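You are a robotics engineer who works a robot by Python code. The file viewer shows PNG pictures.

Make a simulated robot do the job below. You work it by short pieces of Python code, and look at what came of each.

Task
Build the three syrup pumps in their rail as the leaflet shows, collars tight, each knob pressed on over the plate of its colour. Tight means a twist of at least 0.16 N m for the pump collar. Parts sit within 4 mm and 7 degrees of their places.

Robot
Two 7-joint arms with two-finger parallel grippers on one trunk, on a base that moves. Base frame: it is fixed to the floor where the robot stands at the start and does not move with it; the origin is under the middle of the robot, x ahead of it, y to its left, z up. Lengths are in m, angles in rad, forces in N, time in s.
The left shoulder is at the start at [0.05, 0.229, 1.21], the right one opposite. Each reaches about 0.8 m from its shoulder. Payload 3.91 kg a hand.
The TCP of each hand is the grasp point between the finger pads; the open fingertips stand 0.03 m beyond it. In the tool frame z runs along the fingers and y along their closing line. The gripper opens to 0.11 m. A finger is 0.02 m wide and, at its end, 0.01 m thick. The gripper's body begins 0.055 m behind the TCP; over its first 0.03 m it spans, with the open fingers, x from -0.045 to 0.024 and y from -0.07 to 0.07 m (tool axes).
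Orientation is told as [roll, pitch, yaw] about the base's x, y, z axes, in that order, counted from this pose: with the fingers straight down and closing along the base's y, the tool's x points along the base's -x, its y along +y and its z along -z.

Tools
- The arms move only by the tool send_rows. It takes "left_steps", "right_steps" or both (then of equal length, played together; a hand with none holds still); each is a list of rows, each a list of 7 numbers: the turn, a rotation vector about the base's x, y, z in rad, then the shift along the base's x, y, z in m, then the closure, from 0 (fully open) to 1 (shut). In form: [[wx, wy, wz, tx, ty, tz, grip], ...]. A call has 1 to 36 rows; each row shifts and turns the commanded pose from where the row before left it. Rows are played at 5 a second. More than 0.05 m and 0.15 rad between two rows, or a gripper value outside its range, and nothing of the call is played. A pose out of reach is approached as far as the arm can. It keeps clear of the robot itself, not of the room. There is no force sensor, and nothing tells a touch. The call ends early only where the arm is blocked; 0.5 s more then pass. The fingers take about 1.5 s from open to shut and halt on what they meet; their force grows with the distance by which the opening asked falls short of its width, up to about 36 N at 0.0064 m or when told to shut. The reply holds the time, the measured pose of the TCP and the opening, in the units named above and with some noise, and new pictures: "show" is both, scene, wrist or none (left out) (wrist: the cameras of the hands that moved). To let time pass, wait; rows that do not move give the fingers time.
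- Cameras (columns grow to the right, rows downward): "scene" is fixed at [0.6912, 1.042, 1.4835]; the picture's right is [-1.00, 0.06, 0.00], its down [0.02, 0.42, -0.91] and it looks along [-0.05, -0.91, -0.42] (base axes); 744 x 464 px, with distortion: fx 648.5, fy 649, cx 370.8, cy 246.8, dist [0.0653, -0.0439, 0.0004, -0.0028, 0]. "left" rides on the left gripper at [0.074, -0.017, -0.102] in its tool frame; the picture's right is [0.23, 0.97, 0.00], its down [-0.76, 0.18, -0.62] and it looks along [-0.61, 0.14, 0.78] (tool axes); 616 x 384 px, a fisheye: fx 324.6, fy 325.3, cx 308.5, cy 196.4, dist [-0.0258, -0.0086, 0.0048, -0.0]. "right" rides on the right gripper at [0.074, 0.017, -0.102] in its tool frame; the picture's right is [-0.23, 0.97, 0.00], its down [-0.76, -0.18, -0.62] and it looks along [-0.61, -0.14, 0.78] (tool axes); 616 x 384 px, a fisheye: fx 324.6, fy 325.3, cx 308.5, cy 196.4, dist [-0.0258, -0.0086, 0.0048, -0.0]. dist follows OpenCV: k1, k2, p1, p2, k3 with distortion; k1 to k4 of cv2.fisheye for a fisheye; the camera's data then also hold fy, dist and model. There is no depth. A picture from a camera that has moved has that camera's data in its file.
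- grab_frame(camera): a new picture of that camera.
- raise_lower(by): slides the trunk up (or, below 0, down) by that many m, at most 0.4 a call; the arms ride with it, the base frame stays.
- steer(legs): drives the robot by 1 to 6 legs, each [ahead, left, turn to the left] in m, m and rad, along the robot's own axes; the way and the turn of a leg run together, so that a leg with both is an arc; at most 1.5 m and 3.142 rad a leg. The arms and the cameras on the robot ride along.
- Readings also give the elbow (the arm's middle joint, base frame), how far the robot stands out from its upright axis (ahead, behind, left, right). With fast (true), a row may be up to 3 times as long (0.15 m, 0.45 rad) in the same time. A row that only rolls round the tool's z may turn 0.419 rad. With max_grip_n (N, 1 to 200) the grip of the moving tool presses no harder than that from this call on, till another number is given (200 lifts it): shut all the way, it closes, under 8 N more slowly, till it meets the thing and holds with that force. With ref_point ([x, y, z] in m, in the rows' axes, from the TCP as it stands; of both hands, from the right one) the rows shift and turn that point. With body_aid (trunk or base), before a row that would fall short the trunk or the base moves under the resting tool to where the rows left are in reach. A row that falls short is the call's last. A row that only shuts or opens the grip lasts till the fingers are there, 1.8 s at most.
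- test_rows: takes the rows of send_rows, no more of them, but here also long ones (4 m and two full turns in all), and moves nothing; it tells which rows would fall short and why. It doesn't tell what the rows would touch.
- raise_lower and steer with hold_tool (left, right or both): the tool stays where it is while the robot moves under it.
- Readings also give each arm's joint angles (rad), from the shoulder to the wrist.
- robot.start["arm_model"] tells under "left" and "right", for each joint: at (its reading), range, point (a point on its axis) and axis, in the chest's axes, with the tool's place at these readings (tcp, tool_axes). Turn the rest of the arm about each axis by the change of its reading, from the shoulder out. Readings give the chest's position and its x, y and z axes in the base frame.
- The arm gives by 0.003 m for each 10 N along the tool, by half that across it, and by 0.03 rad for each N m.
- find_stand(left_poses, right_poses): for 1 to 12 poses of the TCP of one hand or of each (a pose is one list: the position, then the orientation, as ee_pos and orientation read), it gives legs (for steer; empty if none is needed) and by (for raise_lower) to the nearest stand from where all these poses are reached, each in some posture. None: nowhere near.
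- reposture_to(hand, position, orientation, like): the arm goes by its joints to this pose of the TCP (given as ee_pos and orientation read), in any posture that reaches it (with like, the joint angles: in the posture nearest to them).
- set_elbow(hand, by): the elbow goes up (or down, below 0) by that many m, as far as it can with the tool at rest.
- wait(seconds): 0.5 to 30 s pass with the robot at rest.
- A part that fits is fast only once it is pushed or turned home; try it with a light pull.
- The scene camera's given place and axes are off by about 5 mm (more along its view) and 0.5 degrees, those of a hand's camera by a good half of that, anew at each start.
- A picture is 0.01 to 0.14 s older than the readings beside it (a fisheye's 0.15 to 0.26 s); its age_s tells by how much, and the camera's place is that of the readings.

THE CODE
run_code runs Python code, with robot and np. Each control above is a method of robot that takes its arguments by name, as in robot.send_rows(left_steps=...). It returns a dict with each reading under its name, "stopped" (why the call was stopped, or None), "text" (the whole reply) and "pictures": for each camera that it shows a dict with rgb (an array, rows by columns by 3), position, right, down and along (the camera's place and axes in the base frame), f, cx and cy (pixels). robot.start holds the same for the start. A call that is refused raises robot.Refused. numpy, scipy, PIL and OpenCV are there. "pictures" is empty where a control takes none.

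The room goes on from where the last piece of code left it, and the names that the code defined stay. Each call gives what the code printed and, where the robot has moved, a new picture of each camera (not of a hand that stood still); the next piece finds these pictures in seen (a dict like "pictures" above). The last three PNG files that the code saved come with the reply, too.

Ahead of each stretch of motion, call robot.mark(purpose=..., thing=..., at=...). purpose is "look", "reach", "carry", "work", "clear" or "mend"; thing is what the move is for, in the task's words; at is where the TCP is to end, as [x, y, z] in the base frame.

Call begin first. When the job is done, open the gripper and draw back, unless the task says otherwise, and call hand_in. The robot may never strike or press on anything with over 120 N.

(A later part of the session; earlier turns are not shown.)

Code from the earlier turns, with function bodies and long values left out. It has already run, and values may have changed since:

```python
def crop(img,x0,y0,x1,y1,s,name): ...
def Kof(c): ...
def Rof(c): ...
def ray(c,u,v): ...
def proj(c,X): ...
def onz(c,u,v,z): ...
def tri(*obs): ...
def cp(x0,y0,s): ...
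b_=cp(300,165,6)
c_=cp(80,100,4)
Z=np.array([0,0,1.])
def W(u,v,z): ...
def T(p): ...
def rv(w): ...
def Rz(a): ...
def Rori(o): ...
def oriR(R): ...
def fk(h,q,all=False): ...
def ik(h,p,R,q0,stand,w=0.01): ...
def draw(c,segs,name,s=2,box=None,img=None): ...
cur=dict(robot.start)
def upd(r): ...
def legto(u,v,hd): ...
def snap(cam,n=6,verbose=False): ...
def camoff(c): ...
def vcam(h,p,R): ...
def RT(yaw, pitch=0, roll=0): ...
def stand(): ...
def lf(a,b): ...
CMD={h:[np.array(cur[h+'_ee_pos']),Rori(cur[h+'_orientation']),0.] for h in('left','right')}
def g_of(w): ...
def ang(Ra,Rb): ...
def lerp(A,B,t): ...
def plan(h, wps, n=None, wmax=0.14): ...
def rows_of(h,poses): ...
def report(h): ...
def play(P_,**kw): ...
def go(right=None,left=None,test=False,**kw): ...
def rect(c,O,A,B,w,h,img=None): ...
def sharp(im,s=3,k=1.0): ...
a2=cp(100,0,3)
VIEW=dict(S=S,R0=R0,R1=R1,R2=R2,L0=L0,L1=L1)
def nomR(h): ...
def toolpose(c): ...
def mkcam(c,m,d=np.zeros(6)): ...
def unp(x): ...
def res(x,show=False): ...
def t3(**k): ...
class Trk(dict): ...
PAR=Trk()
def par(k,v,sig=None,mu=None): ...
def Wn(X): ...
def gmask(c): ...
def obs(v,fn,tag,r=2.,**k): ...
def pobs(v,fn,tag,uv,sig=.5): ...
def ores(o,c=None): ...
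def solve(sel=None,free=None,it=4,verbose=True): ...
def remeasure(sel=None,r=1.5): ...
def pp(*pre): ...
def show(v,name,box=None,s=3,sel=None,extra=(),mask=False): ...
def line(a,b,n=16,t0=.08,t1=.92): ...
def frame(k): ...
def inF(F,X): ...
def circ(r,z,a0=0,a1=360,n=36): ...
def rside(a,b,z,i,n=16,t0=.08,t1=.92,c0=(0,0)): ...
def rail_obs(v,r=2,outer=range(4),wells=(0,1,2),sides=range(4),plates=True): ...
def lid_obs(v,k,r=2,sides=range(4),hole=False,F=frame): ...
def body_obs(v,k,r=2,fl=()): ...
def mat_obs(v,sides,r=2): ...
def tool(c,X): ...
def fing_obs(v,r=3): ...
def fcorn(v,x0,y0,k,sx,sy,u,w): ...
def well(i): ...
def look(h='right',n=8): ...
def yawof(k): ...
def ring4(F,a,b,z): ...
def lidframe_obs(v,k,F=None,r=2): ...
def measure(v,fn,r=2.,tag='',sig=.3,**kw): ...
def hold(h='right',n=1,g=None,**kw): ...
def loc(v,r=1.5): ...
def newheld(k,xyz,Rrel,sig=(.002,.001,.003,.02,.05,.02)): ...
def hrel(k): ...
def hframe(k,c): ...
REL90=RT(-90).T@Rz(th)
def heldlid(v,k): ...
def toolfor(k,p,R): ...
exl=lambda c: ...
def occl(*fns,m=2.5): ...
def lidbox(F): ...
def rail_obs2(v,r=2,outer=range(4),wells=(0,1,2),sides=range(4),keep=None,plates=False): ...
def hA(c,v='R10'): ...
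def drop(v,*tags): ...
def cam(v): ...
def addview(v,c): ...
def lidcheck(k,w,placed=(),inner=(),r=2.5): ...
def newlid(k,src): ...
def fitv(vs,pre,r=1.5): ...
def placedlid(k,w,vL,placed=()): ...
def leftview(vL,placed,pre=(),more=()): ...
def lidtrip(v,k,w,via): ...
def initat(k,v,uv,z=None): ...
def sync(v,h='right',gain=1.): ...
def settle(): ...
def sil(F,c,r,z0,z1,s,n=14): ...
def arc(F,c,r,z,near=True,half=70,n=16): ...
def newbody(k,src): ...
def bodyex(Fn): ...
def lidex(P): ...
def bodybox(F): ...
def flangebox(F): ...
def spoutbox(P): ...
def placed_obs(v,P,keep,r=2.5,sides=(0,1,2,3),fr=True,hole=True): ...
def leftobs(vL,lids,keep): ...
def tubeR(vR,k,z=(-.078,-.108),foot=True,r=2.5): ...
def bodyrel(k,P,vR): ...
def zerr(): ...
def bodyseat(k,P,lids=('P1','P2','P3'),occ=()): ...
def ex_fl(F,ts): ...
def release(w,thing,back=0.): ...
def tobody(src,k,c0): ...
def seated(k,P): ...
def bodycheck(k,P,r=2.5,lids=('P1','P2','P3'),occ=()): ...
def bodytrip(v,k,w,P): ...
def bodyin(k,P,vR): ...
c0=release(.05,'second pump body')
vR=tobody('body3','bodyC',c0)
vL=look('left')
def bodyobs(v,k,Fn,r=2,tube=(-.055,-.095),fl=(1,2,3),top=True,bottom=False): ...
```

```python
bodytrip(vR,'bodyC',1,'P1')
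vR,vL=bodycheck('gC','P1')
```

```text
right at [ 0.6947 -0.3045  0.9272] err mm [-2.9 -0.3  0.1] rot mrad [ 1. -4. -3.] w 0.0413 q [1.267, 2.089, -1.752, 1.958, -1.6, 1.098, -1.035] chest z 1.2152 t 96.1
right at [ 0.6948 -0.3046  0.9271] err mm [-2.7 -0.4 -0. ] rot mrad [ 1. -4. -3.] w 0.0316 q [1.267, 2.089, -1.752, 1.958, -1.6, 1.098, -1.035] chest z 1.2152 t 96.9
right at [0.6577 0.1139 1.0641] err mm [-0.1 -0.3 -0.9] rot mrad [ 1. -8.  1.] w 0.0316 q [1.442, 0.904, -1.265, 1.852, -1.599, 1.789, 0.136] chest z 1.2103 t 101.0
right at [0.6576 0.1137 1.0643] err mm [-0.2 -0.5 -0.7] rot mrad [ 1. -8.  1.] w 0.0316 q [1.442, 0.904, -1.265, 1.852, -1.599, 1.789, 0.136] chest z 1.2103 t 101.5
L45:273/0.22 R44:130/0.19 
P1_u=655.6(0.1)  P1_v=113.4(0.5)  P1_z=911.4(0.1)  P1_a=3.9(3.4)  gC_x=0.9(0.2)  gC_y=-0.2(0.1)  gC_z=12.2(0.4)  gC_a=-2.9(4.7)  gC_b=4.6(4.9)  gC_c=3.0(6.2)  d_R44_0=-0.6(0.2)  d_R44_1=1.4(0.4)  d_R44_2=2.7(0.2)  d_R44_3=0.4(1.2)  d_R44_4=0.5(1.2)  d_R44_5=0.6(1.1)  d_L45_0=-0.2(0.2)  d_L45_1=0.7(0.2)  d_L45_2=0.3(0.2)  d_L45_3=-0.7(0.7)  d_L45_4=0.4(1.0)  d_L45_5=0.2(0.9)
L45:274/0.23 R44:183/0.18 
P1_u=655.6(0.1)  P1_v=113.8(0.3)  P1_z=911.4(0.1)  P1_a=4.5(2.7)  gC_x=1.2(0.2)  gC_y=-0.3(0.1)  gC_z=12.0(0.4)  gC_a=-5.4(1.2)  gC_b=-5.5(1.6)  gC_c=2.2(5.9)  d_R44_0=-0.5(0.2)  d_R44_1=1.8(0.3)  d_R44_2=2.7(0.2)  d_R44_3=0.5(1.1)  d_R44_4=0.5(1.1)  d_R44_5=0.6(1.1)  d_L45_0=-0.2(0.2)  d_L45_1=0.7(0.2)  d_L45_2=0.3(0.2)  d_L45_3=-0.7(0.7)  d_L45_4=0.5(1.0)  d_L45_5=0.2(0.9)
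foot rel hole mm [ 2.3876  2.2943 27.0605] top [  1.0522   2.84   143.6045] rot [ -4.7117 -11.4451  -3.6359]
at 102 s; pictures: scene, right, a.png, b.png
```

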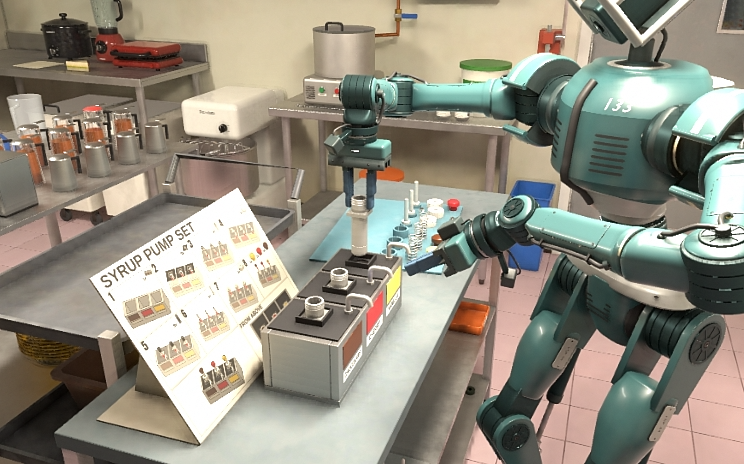

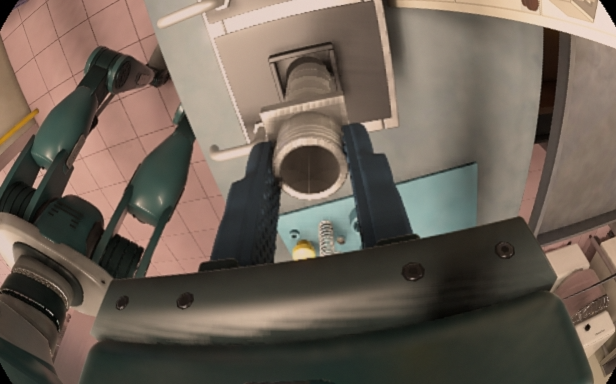

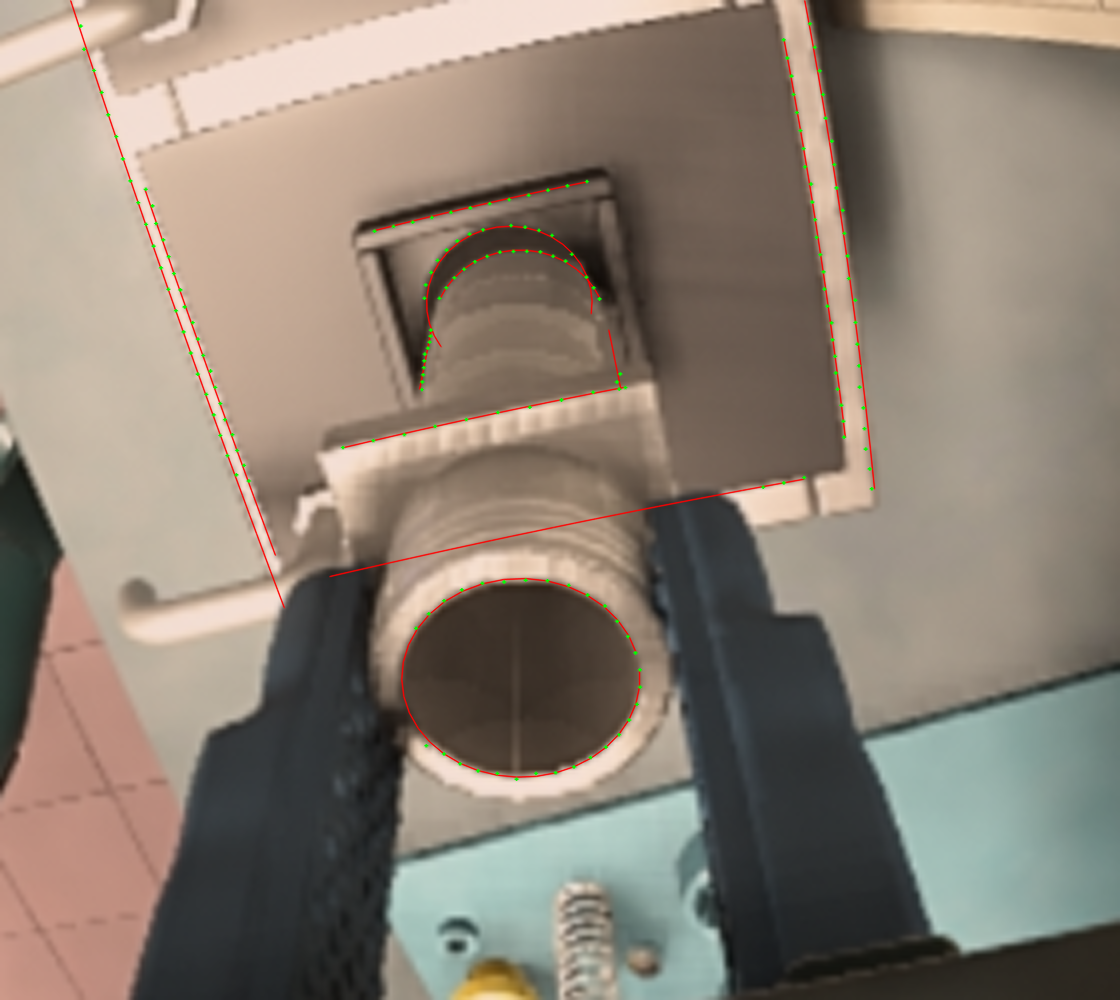

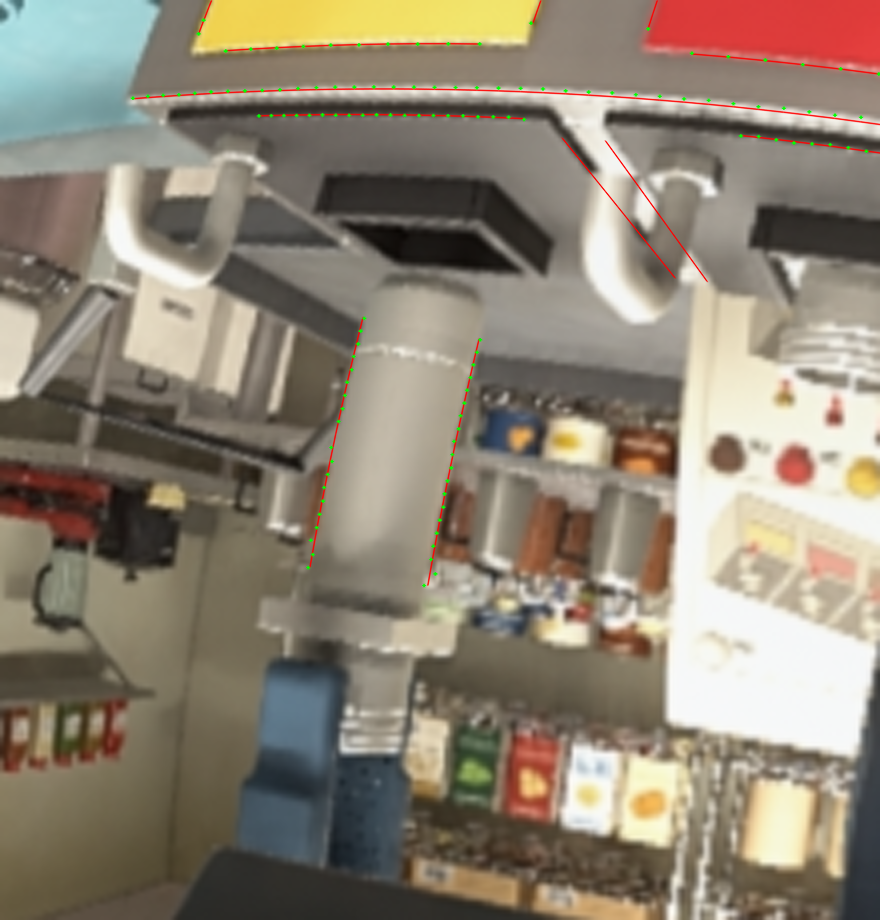

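```python
bodyin('gC','P1',vR)
vR,vL=bodyseat('gC','P1')
def t3(**k):
    X,e=tri(*[(cam(v),*uv) for v,uv in k.items()]); return T(X),round(float(np.abs(e).max()),1)
q23=cp(0,0,2.5); q30=cp(130,0,3.5); q36=cp(130,0,3); q42=q36
print('ball1',t3(R36=q36(337,104),R30=q30(484,426),R0=c_(921,284),R8=(47,152)))
print('ball2',t3(R23=q23(250,428),R42=q42(578,716),R0=c_(254,287)))
print('ball3',t3(R23=q23(14,370),R16=(92,266),R0=c_(317,97),S=b_(912,326)))
print('spring1',t3(R30=q30(326,436),R36=q36(165,42),R0=c_(1014,340)))
print('spring2',t3(R36=q36(276,356),R42=q42(158,66),R0=c_(809,329)))
print('spring3',t3(R42=q42(276,378),R0=c_(605,320),R2=a2(357,630)))
print('plunger1',t3(R42=q42(603,606),R2=a2(553,752)))
print('plunger2',t3(R23=q23(118,482),R0=c_(266,438),S=b_(669,150)))
print('plunger3',t3(R0=c_(126,428),S=b_(698,100)))
print('collar1',t3(R42=q42(419,560),R36=q36(480,713),R23=q23(35,220),R16=(109,240)))
print('collar2',t3(R42=q42(453,724),R0=c_(256,219),R23=q23(121,433)))
print('collar3',t3(R23=q23(255,591),R0=c_(139,241)))
print('yellow',t3(R36=q36(106,184),R30=q30(241,505),R0=c_(938,162)))
print('brown',t3(R36=q36(201,424),R42=q42(104,209),R0=c_(733,150)))
print('red',t3(R23=q23(157,600),R0=c_(115,138)))
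```

```text
right at [0.6553 0.1117 1.0255] err mm [-0.5 -0.9 -2.9] rot mrad [-7. -5. -3.] w 0.0316 q [1.365, 0.927, -1.295, 1.871, -1.655, 1.714, 0.126] chest z 1.2103 t 103.2
right at [0.6551 0.1122 0.9577] err mm [-0.8 -0.3 -0.2] rot mrad [-1. -2. -1.] w 0.0316 q [1.272, 0.929, -1.388, 1.85, -1.752, 1.559, 0.11] chest z 1.2098 t 105.0
right at [0.6552 0.1123 0.9577] err mm [-0.7 -0.3 -0.2] rot mrad [-3. -0. -1.] w 0.0316 q [1.274, 0.929, -1.388, 1.85, -1.752, 1.56, 0.11] chest z 1.2097 t 105.5
L47:236/0.28 R46:149/0.28 
gC_x=1.5(0.3)  gC_y=-0.2(0.1)  gC_z=11.4(0.4)  d_R46_0=-0.1(0.1)  d_R46_1=1.8(0.1)  d_R46_2=1.1(0.1)  d_R46_3=-1.4(1.0)  d_R46_4=0.5(1.2)  d_R46_5=-0.9(1.0)  d_L47_0=-0.1(0.2)  d_L47_1=0.6(0.2)  d_L47_2=0.4(0.2)  d_L47_3=-0.2(0.7)  d_L47_4=0.3(1.0)  d_L47_5=0.5(0.9)
foot rel hole mm [ -0.3531   0.3022 -80.5759] top [-0.4236  0.731  35.9762] rot [-3.6812 -0.5947 -3.4706]
ball1 (array([ 0.6425, -0.1876,  0.8056]), 2.8)
ball2 (array([ 0.6899, -0.4865,  0.8041]), 1.1)
ball3 (array([ 0.5904, -0.4431,  0.805 ]), 1.7)
spring1 (array([ 0.6225, -0.1582,  0.8651]), 0.7)
spring2 (array([ 0.63  , -0.2336,  0.8647]), 1.6)
spring3 (array([ 0.6384, -0.3089,  0.8637]), 2.7)
plunger1 (array([ 0.7044, -0.3856,  0.8644]), 0.9)
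plunger2 (array([ 0.7145, -0.4545,  0.8727]), 1.7)
plunger3 (array([ 0.722 , -0.5283,  0.8724]), 0.0)
collar1 (array([ 0.6487, -0.4015,  0.814 ]), 0.3)
collar2 (array([ 0.6453, -0.4736,  0.815 ]), 1.1)
collar3 (array([ 0.6638, -0.5392,  0.8141]), 1.3)
yellow (array([ 0.5791, -0.1931,  0.8189]), 0.7)
brown (array([ 0.5861, -0.2702,  0.8185]), 1.0)
red (array([ 0.61  , -0.5404,  0.8159]), 0.4)
at 106 s; pictures: scene, right, a.png, b.png
```

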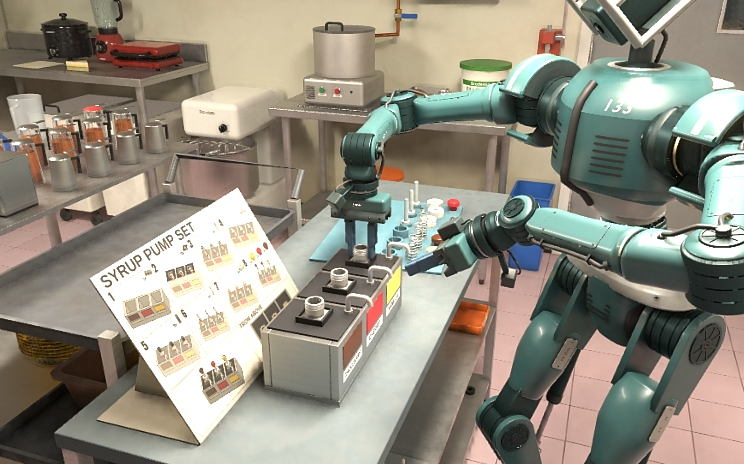

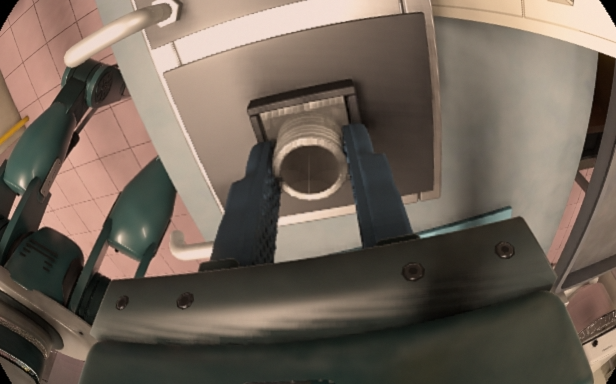

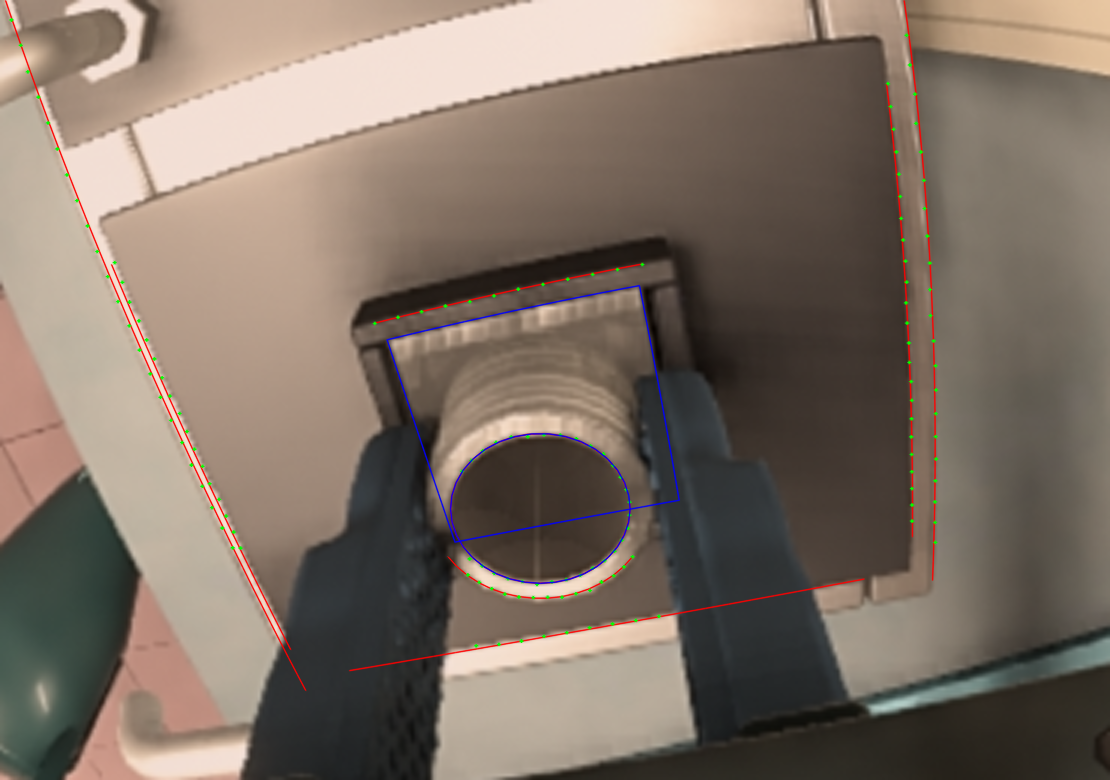

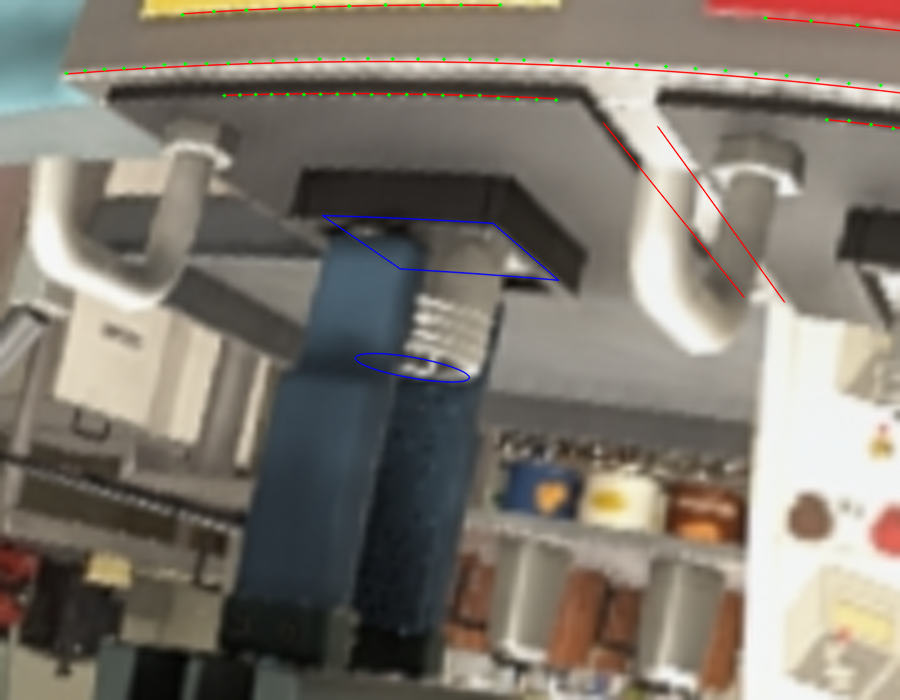

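```python
BALL={1:W(.6425,-.1876,.8052),2:W(.690,-.4875,.8052),3:W(.5904,-.4440,.8052)}
c0=release(.05,'third pump body')
p=BALL[1]; robot.mark(purpose='reach',thing='first ball',at=list(p+Z*.026))
go(right=[(c0+Z*.055,None,None,.03,.025),(W(.65,-.12,1.0),None,g_of(.035),.045,.04),(p+Z*.125,RT(-84),g_of(.028),.04,.02),(p+Z*.06,None,None,.02)]); settle()
vR=look(); vL=look('left'); leftobs(vL,('P1','P2','P3'),occl(*[(lambda c,j=j:spoutbox(j)) for j in('P1','P2','P3')])); fitv([vL],[])
seated('Q1','P1')
def sph(c,X,r,a0=0,a1=360,n=24):
    d=X-c['position']; D=np.linalg.norm(d); d/=D; e1=np.cross(c['down'],d); e1/=np.linalg.norm(e1); e2=np.cross(d,e1)
    a=np.radians(np.linspace(a0,a1,n)); return X-d*r*r/D+r*np.sqrt(1-r*r/D/D)*(np.cos(a)[:,None]*e1+np.sin(a)[:,None]*e2)
show(vR,'a.png',(240,50,380,190),7,extra=[lambda c:sph(c,p,.006)])
show(vL,'b.png',(100,10,480,140),4,sel=lambda o:False,extra=[bodyex(lambda c,k=k:frame(k))[0] for k in('Q1','Q2','Q3')])
crop(VIEW['R8']['rgb'],20,125,80,185,12,'c.png')
```

```text
right at [0.6544 0.1115 0.9565] err mm [-1.4 -1.  -1.4] rot mrad [-3. -2. -1.] w 0.0503 q [1.271, 0.927, -1.391, 1.85, -1.758, 1.557, 0.112] chest z 1.2097 t 106.3
right at [ 0.6423 -0.1877  0.8623] err mm [-0.2 -0.1 -2.9] rot mrad [-3.  5. -4.] w 0.0287 q [0.96, 1.803, -1.669, 2.175, -1.885, 0.934, -0.424] chest z 1.2097 t 109.6
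right at [ 0.6423 -0.1876  0.8622] err mm [-0.2  0.  -3. ] rot mrad [-3.  5. -4.] w 0.0287 q [0.962, 1.803, -1.669, 2.175, -1.885, 0.934, -0.424] chest z 1.2097 t 110.1
L49:235/0.35 
d_L49_0=-0.1(0.2)  d_L49_1=0.6(0.2)  d_L49_2=0.3(0.2)  d_L49_3=-0.0(0.7)  d_L49_4=0.3(1.0)  d_L49_5=0.4(0.9)
at 110 s; pictures: scene, right, a.png, b.png, c.png
```

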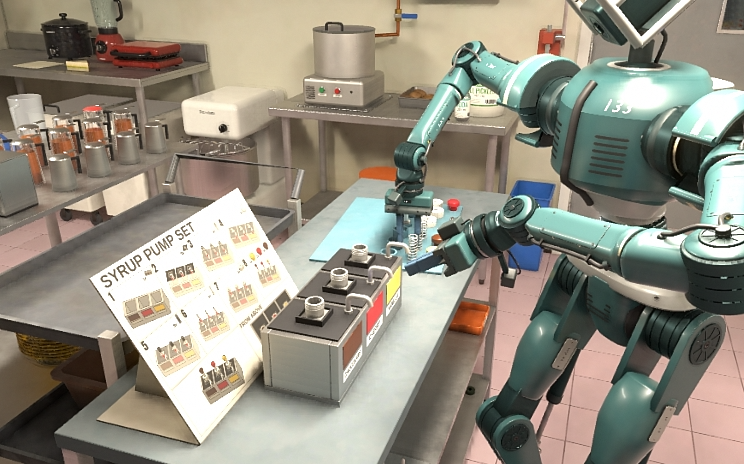

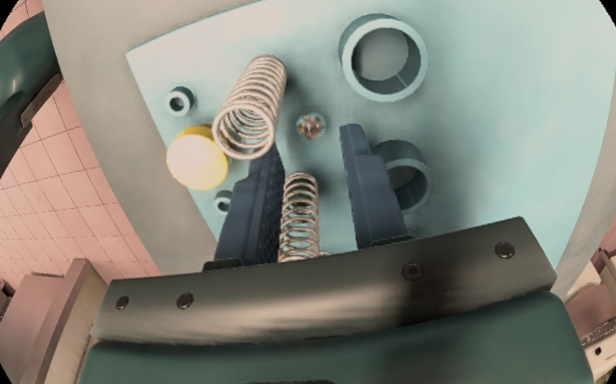

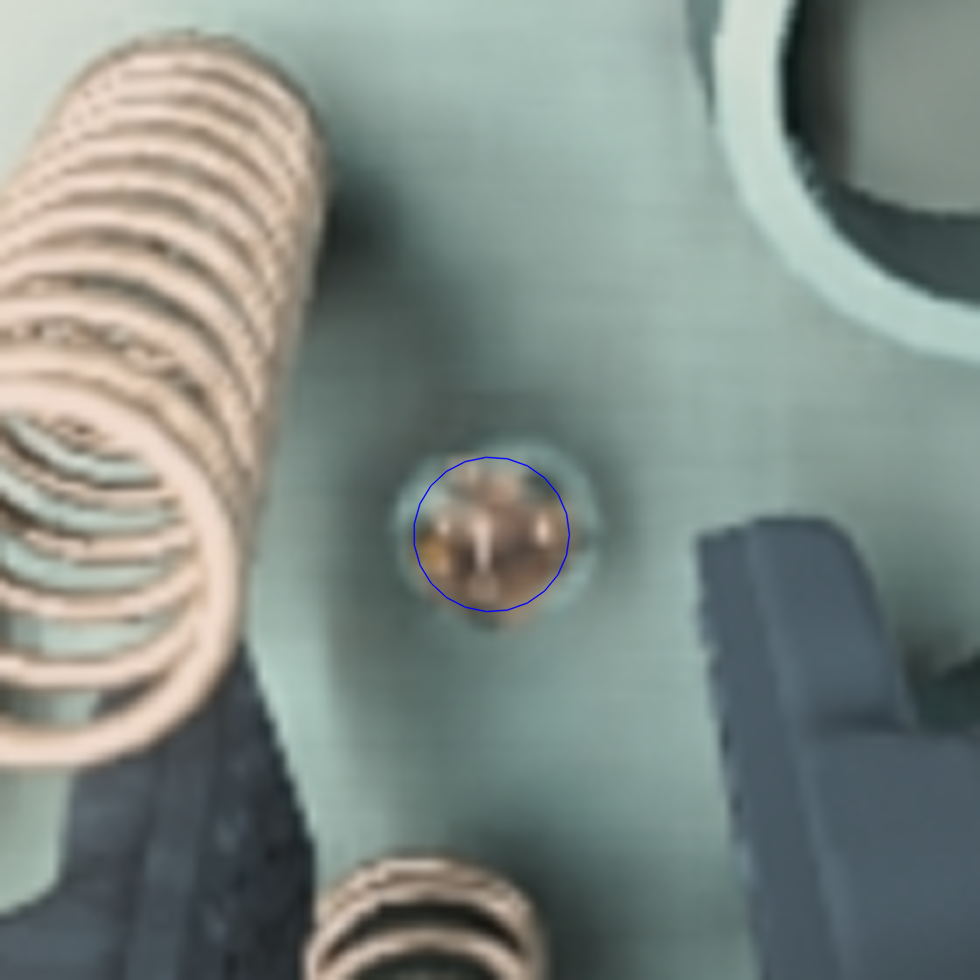

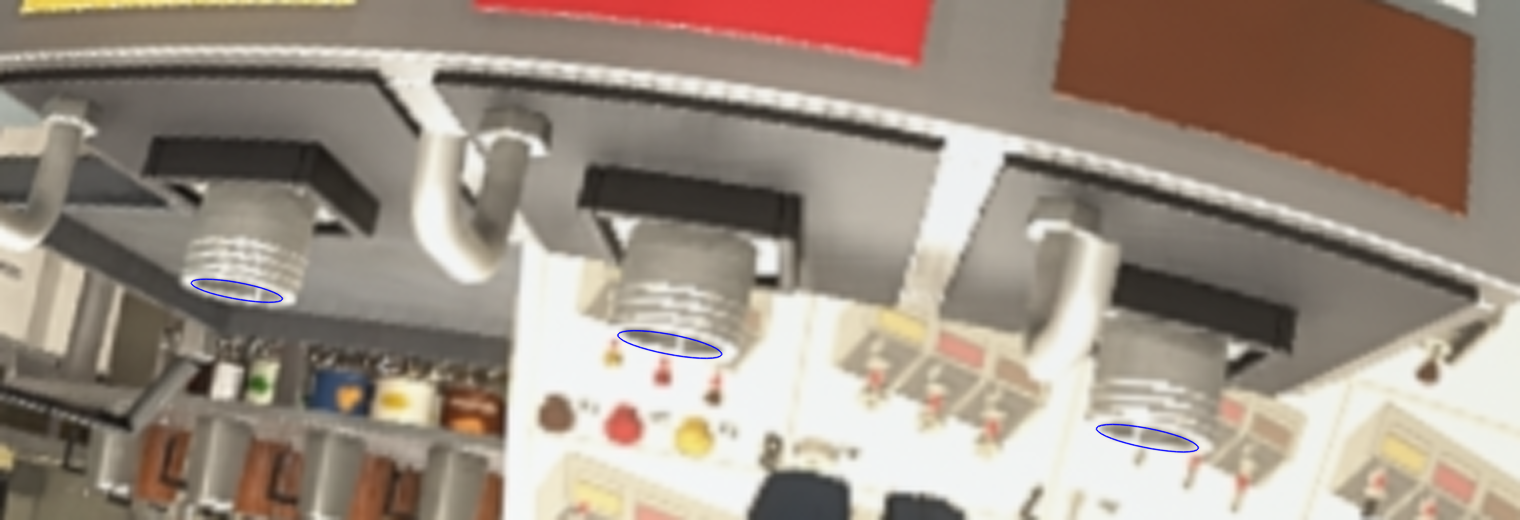

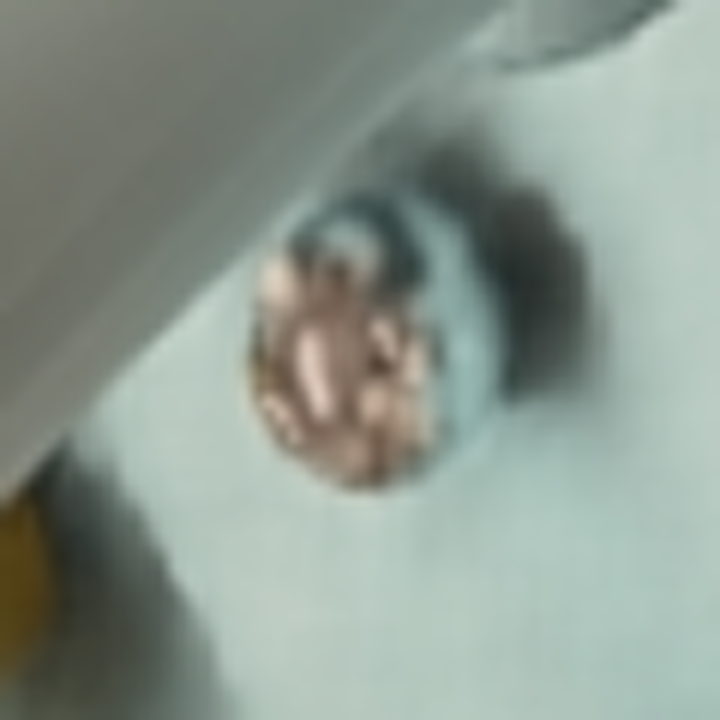

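```python
q48=lambda u,v:(u,v)
print('ringA',t3(R48=(178.5,103),R36=q36(80,79),R30=q30(200,378),R2=a2(144,263)))
print('ringB',t3(R36=q36(166,311),R42=q42(76,100),R30=q30(301,613),R2=a2(215,419)))
print('ringC',t3(R36=q36(254,514),R42=q42(166,329)))
print('holder1',t3(R48=(384,58),R36=q36(470,-45)))
crop(VIEW['R48']['rgb'],155,75,205,125,14,'a.png'); crop(VIEW['R23']['rgb'],75,145,125,195,14,'b.png'); crop(VIEW['R16']['rgb'],70,240,120,290,14,'c.png')
```

```text
ringA (array([ 0.5702, -0.1639,  0.7996]), 0.6)
ringB (array([ 0.5766, -0.2404,  0.7978]), 0.6)
ringC (array([ 0.5843, -0.3168,  0.7978]), 0.2)
holder1 (array([ 0.683 , -0.1535,  0.8069]), 1.5)
at 110 s; pictures: a.png, b.png, c.png
```

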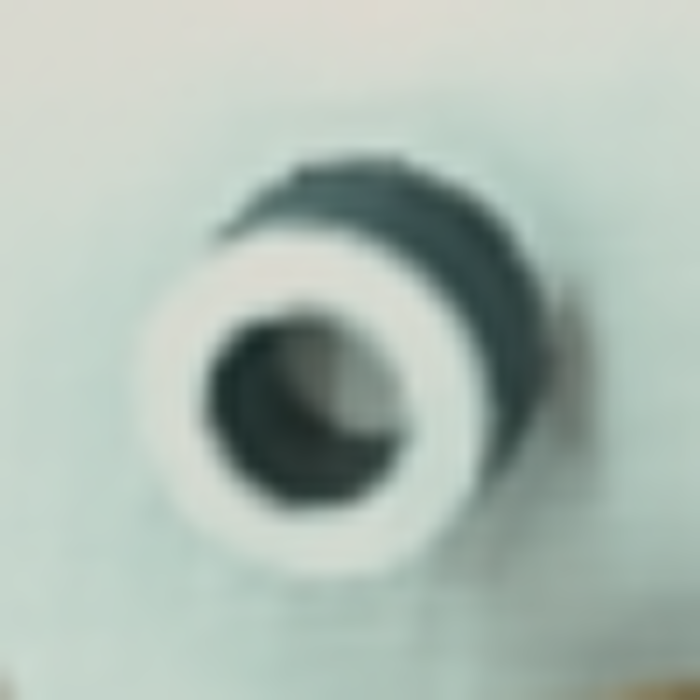

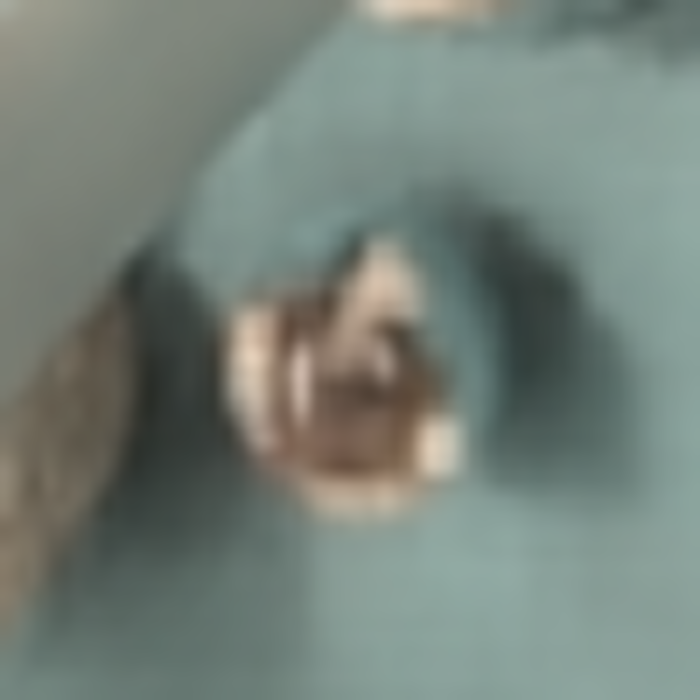

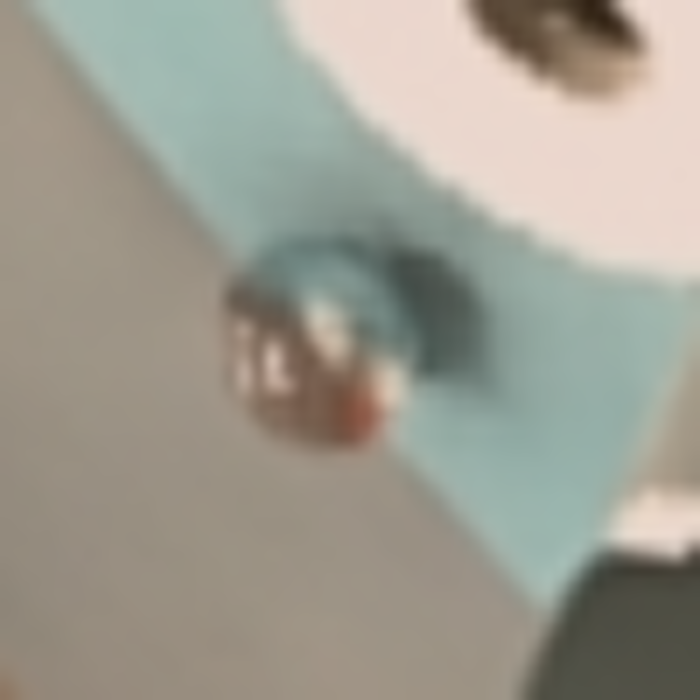

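```python
par('ball_r',.008,.002)
def pos(k): return W(PAR[k+'_u'],PAR[k+'_v'],PAR[k+'_z'])
def newpos(k,p,s=(.01,.01,.004)):
    for n,x,sg in zip('uvz',p,s): par(f'{k}_{n}',x,sg)
    par(k+'_a',0,1e-6)
def ballobs(v,k,r=2.5,keep=None): obs(v,lambda c:sph(c,pos(k),PAR['ball_r'],0,350,30),k+'_sil',r,minc=3,keep=keep,sig=.4)
p=T(onz(cam('R48'),*cp(240,50,7)(497,535),.8005)); print(p); newpos('ball1',p)
for v in('R48','R36','R8'): ballobs(v,'ball1')
par('rg_i',.004,.002); par('rg_o',.007,.002); par('rg_h',.007,.003); par('H_i',.017,.002); par('H_o',.02,.002)
for k,p in dict(rgA=(.570,-.164,.799),rgB=(.5766,-.2404,.799),rgC=(.5843,-.3168,.799),hol1=(.6825,-.152,.8085),hol2=(.690,-.2275,.8085)).items(): newpos(k,p)
def ringobs(v,k,ri,ro,r=2.5,base=False):
    obs(v,lambda c:inF(frame(k),circ(PAR[ri],0,0,350,24)),k+'_in',r,pol=-1,minc=3)
    obs(v,lambda c:arc(frame(k),c,PAR[ro],0,True,55,10),k+'_out',r,pol=1,minc=3)
    if base: obs(v,lambda c:arc(frame(k),c,PAR[ro],PAR['mat_z']-PAR[k+'_z'],True,50,10),k+'_base',r,pol=-1,minc=3)
for v,ks in dict(R48=['rgA'],R36=['rgA','rgB','rgC'],R30=['rgA','rgB'],R42=['rgB','rgC']).items():
    for k in ks: ringobs(v,k,'rg_i','rg_o')
ringobs('R48','hol1','H_i','H_o',4)
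for v in('R48','R36','R30','R42'): mat_obs(v,(2,3) if v in('R48','R30') else (3,),3)
vs=['R48','R36','R30','R42','R8']
fitv(vs,['ball','rg','hol','H_'],2)
ringobs('R48','rgA','rg_i','rg_o',2,True); ringobs('R48','hol1','H_i','H_o',2,True)
fitv(vs,['ball','rg','hol','H_','mat_z'],1.5)
show('R48','a.png',(110,0,440,200),4); show('R36','b.png',(130,0,330,200),5)
```

```text
[ 0.6427 -0.1901  0.8005]
R30:191/0.18 R36:223/0.17 R42:193/0.17 R48:109/0.15 R8:164/0.23 
d_R8_0=0.4(0.1)  d_R8_1=0.3(0.1)  d_R8_2=-0.8(0.1)  d_R8_3=-0.1(0.9)  d_R8_4=0.2(1.1)  d_R8_5=-0.0(0.9)  d_R30_0=-0.2(0.1)  d_R30_1=-0.1(0.1)  d_R30_2=-0.2(0.2)  d_R30_3=0.2(0.9)  d_R30_4=-2.4(0.7)  d_R30_5=-0.0(0.9)  d_R36_0=-0.1(0.1)  d_R36_1=-0.0(0.1)  d_R36_2=-0.1(0.2)  d_R36_3=0.9(1.0)  d_R36_4=-1.0(0.8)  d_R36_5=-0.2(1.0)  d_R42_0=-0.2(0.1)  d_R42_1=-0.0(0.1)  d_R42_2=0.0(0.2)  d_R42_3=0.3(1.1)  d_R42_4=-1.3(0.8)  d_R42_5=-0.0(1.1)  d_R48_0=-0.5(0.3)  d_R48_1=-0.1(0.1)  d_R48_2=-0.6(0.4)  d_R48_3=0.1(1.2)  d_R48_4=-0.3(1.2)  d_R48_5=0.4(1.1)  ball_r=7.6(0.1)  ball1_u=642.6(0.2)  ball1_v=-189.1(0.2)  ball1_z=802.0(0.5)  ball1_a=0.0(0.0)  rg_i=4.4(0.0)  rg_o=7.9(0.1)  rg_h=7.0(0.0)  H_i=17.6(0.4)  H_o=21.9(0.5)  rgA_u=570.0(0.4)  rgA_v=-163.4(0.2)  rgA_z=801.5(0.8)  rgA_a=0.0(0.0)  rgB_u=576.9(0.5)  rgB_v=-240.0(0.3)  rgB_z=800.1(1.1)  rgB_a=0.0(0.0)  rgC_u=585.1(0.6)  rgC_v=-316.2(0.6)  rgC_z=801.2(1.2)  rgC_a=0.0(0.0)  hol1_u=683.6(0.8)  hol1_v=-153.8(1.1)  hol1_z=810.0(3.7)  hol1_a=0.0(0.0)  hol2_u=690.0(0.0)  hol2_v=-227.5(0.0)  hol2_z=808.5(0.0)  hol2_a=0.0(0.0)
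R30:191/0.20 R36:220/0.16 R42:196/0.12 R48:128/0.11 R8:171/0.23 
mat_z=796.0(0.3)  d_R8_0=0.4(0.1)  d_R8_1=0.3(0.1)  d_R8_2=-0.8(0.1)  d_R8_3=-0.0(0.9)  d_R8_4=0.3(1.1)  d_R8_5=0.6(0.9)  d_R30_0=-0.0(0.1)  d_R30_1=-0.0(0.1)  d_R30_2=-0.1(0.2)  d_R30_3=-0.2(0.9)  d_R30_4=-0.1(0.8)  d_R30_5=0.1(0.9)  d_R36_0=0.0(0.1)  d_R36_1=0.1(0.1)  d_R36_2=0.3(0.2)  d_R36_3=2.2(1.0)  d_R36_4=-0.2(0.8)  d_R36_5=-0.6(0.9)  d_R42_0=-0.1(0.1)  d_R42_1=0.0(0.1)  d_R42_2=0.3(0.2)  d_R42_3=0.9(1.1)  d_R42_4=-0.0(0.9)  d_R42_5=-0.0(1.0)  d_R48_0=-0.6(0.2)  d_R48_1=-0.0(0.1)  d_R48_2=0.1(0.4)  d_R48_3=0.1(1.2)  d_R48_4=0.2(1.2)  d_R48_5=0.5(1.1)  ball_r=7.7(0.1)  ball1_u=642.4(0.2)  ball1_v=-188.7(0.2)  ball1_z=802.8(0.4)  ball1_a=0.0(0.0)  rg_i=4.4(0.0)  rg_o=7.9(0.1)  rg_h=7.0(0.0)  H_i=16.8(0.1)  H_o=20.9(0.2)  rgA_u=570.7(0.1)  rgA_v=-162.9(0.1)  rgA_z=804.0(0.3)  rgA_a=0.0(0.0)  rgB_u=576.4(0.5)  rgB_v=-239.9(0.3)  rgB_z=799.9(1.0)  rgB_a=-0.0(0.0)  rgC_u=584.7(0.5)  rgC_v=-316.3(0.6)  rgC_z=801.0(1.2)  rgC_a=0.0(0.0)  hol1_u=682.0(0.3)  hol1_v=-151.8(0.2)  hol1_z=817.7(0.6)  hol1_a=-0.0(0.0)  hol2_u=690.0(0.0)  hol2_v=-227.5(0.0)  hol2_z=808.5(0.0)  hol2_a=0.0(0.0)
at 110 s; pictures: a.png, b.png
```

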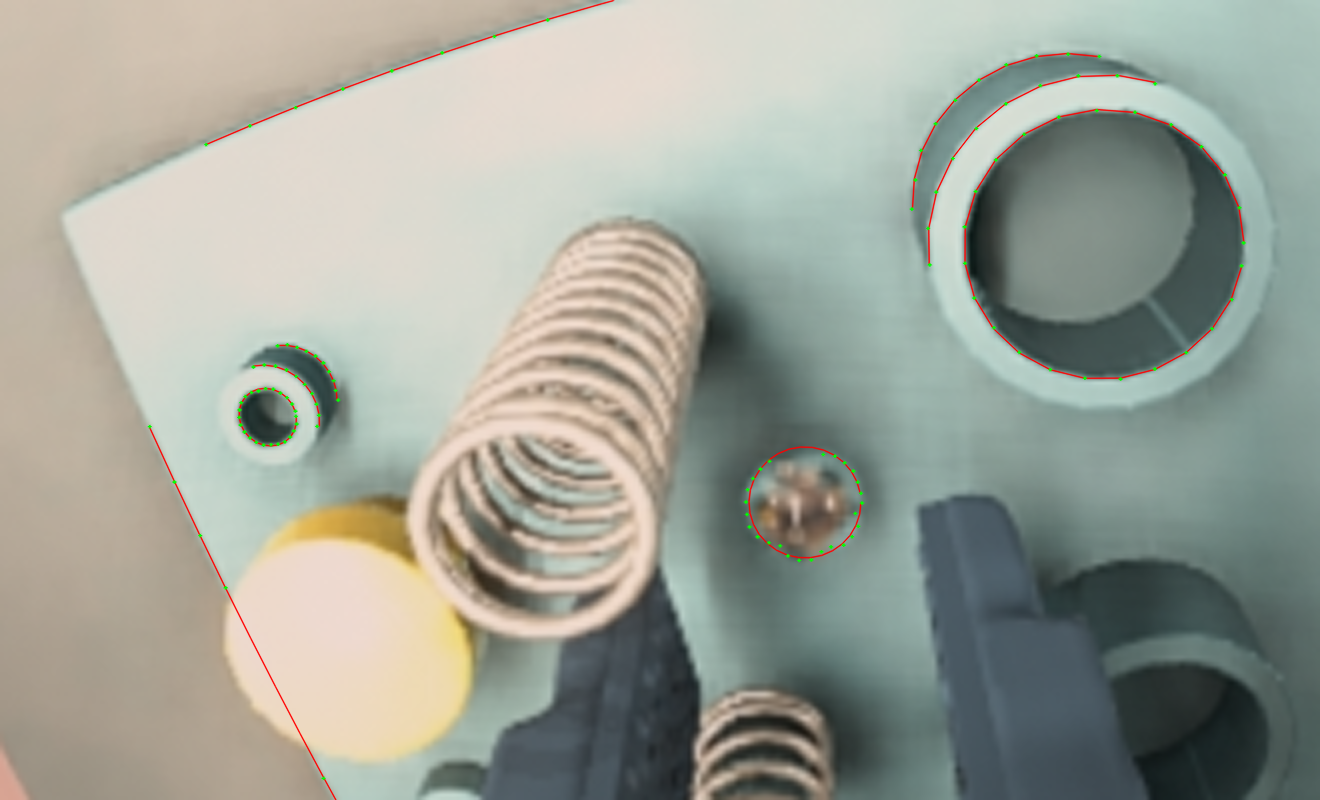

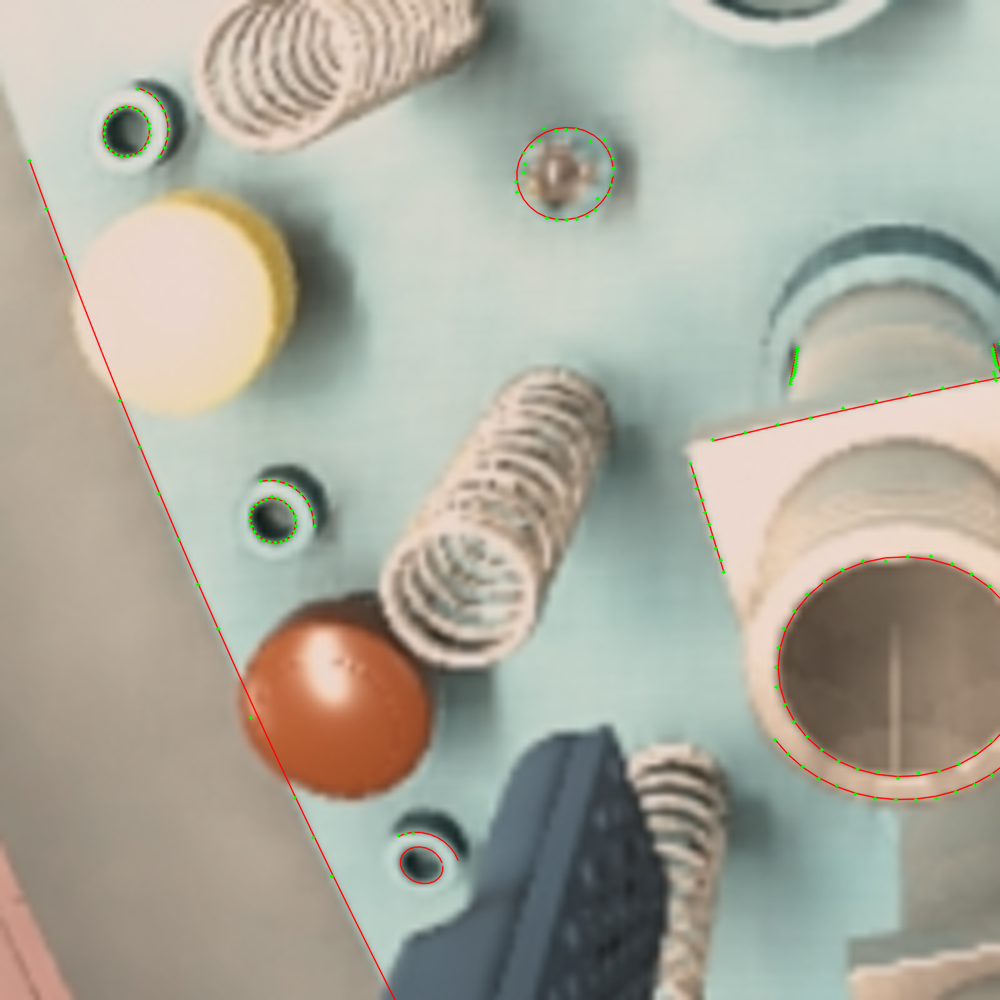

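```python
def balltrip(v,k,Q,yaw0,yaw1,via,w0=.026):
    sync(v,gain=.8); p=pos(k)
    go(right=[(p+Z*.04,RT(yaw0),None,.01,.004),(p+Z*.0262,None,g_of(w0),.007)])
    hold(g=1.,max_grip_n=15)
    if not .013<cur['right_width']<.0175: raise Exception('bad grip')
    tgt=frame(Q)[0]+Z*.040
    robot.mark(purpose='carry',thing='ball',at=list(tgt-Z*.006))
    c0=CMD['right'][0].copy()
    go(right=[(c0+Z*.02,None,None,.015),(c0+Z*.17,None,None,.04,.05),*via,(tgt+Z*.035,RT(yaw1),None,.045,.025),(tgt+Z*.008,None,None,.015),(tgt,None,None,.006)]); settle()
def mouth_obs(v,Q,keep=None,r=3):
    obs(v,lambda c:inF(frame(Q),circ(PAR['B_ri'],0,5,355)),Q+'_in',r,pol=-1,keep=keep)
def railR(vR,P,kp,r=3):
    placed_obs(vR,P,kp,r,sides=(0,1,3),hole=False,fr=False); rail_obs2(vR,r,outer={'P3':(1,3,2),'P2':(1,3),'P1':(1,3,0)}[P],wells=(),keep=kp)
def neckbox(Q): F=frame(Q); return np.concatenate([inF(F,circ(.017,0)),inF(F,circ(.017,-.027))])
def mouthL(vL,Q,keep=None):
    for sg in(1,-1): obs(vL,lambda c,sg=sg:sil(frame(Q),c,.016,-.012,-.021,sg,6),f'{Q}_n{sg}',2,minc=4,keep=keep)
LIDS=('P1','P2','P3'); SPO=[(lambda c,j=j:spoutbox(j)) for j in LIDS]
def ballcheck(k,Q,P):
    vR=look(); vL=look('left'); newheld(k,(0,0,.0265),REL90,(.002,.0005,.002,1e-6,1e-6,1e-6)); Hb=lambda c:hframe(k,cam(vR))[0]
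    obs(vR,lambda c:sph(c,hframe(k,c)[0],PAR['ball_r'],0,350,30),k+'_sil',4,minc=3,sig=.5,usemask=False,keep=lambda c,X,q:np.abs((X-c['tool'][0])@c['tool'][1][:,1])<.006)
    kp=occl(lambda c:neckbox(Q),lambda c:spoutbox(P)); railR(vR,P,kp,4)
    leftobs(vL,LIDS,occl(*SPO)); fitv([vR,vL],[k+'_'],2)
    mouth_obs(vR,Q,occl(lambda c:sph(c,Hb(c),.0085),m=1)); fitv([vR,vL],[k+'_',Q+'_u',Q+'_v'])
    print('ball rel mouth',T(Hb(None)-frame(Q)[0])*1e3)
    ex=[lambda c:sph(c,Hb(c),.008),lambda c:inF(frame(Q),circ(PAR['B_ri'],0))]
    x=int(proj(cam(vL),frame(Q)[0])[0]); show(vR,'a.png',(180,30,460,250),4,extra=ex); show(vL,'b.png',(x-70,30,x+70,170),5,extra=ex)
    return vR,vL
balltrip('R48','ball1','Q3',-84,-90,[])
vR,vL=ballcheck('bA','Q3','P3')
```

```text
right at [ 0.6432 -0.1887  0.8295] err mm [ 0.8 -0.   0.5] rot mrad [-0.  1. -6.] w 0.0263 q [0.915, 1.731, -1.726, 2.107, -1.963, 0.84, -0.374] chest z 1.2097 t 111.3
right at [ 0.6432 -0.1888  0.8293] err mm [ 0.9 -0.1  0.3] rot mrad [-0.  1. -6.] w 0.0145 q [0.913, 1.731, -1.726, 2.107, -1.963, 0.84, -0.374] chest z 1.2097 t 112.5
right at [0.6547 0.3437 0.986 ] err mm [-0.3 -1.1  0.2] rot mrad [-5. -3. -0.] w 0.0145 q [1.417, 0.098, -1.353, 0.773, -1.826, 1.606, -0.138] chest z 1.2152 t 117.1
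right at [0.6545 0.3437 0.9859] err mm [-0.5 -1.1  0.1] rot mrad [-5. -1. -1.] w 0.0145 q [1.417, 0.098, -1.353, 0.773, -1.826, 1.606, -0.138] chest z 1.2152 t 117.6
L51:235/0.37 R50:122/0.24 
d_R50_0=0.9(0.1)  d_R50_1=0.3(0.1)  d_R50_2=1.0(0.1)  d_R50_3=-0.3(1.1)  d_R50_4=0.0(1.2)  d_R50_5=-0.7(0.9)  d_L51_0=-0.1(0.2)  d_L51_1=0.6(0.2)  d_L51_2=0.3(0.2)  d_L51_3=0.0(0.7)  d_L51_4=0.2(1.0)  d_L51_5=0.4(0.9)  bA_x=1.1(0.8)  bA_y=-0.3(0.3)  bA_z=25.9(1.3)  bA_a=0.0(0.0)  bA_b=0.0(0.0)  bA_c=0.0(0.0)
L51:235/0.36 R50:133/0.23 
Q3_u=653.9(0.1)  Q3_v=345.4(0.1)  d_R50_0=0.9(0.1)  d_R50_1=0.3(0.1)  d_R50_2=1.0(0.1)  d_R50_3=-0.3(1.1)  d_R50_4=0.1(1.2)  d_R50_5=-0.7(0.9)  d_L51_0=-0.1(0.2)  d_L51_1=0.6(0.2)  d_L51_2=0.3(0.2)  d_L51_3=-0.0(0.7)  d_L51_4=0.2(1.0)  d_L51_5=0.4(0.9)  bA_x=1.5(0.8)  bA_y=-0.3(0.3)  bA_z=25.4(1.2)  bA_a=0.0(0.0)  bA_b=0.0(0.0)  bA_c=0.0(0.0)
ball rel mouth [ 1.2527  0.4687 16.5727]
at 118 s; pictures: scene, right, a.png, b.png
```

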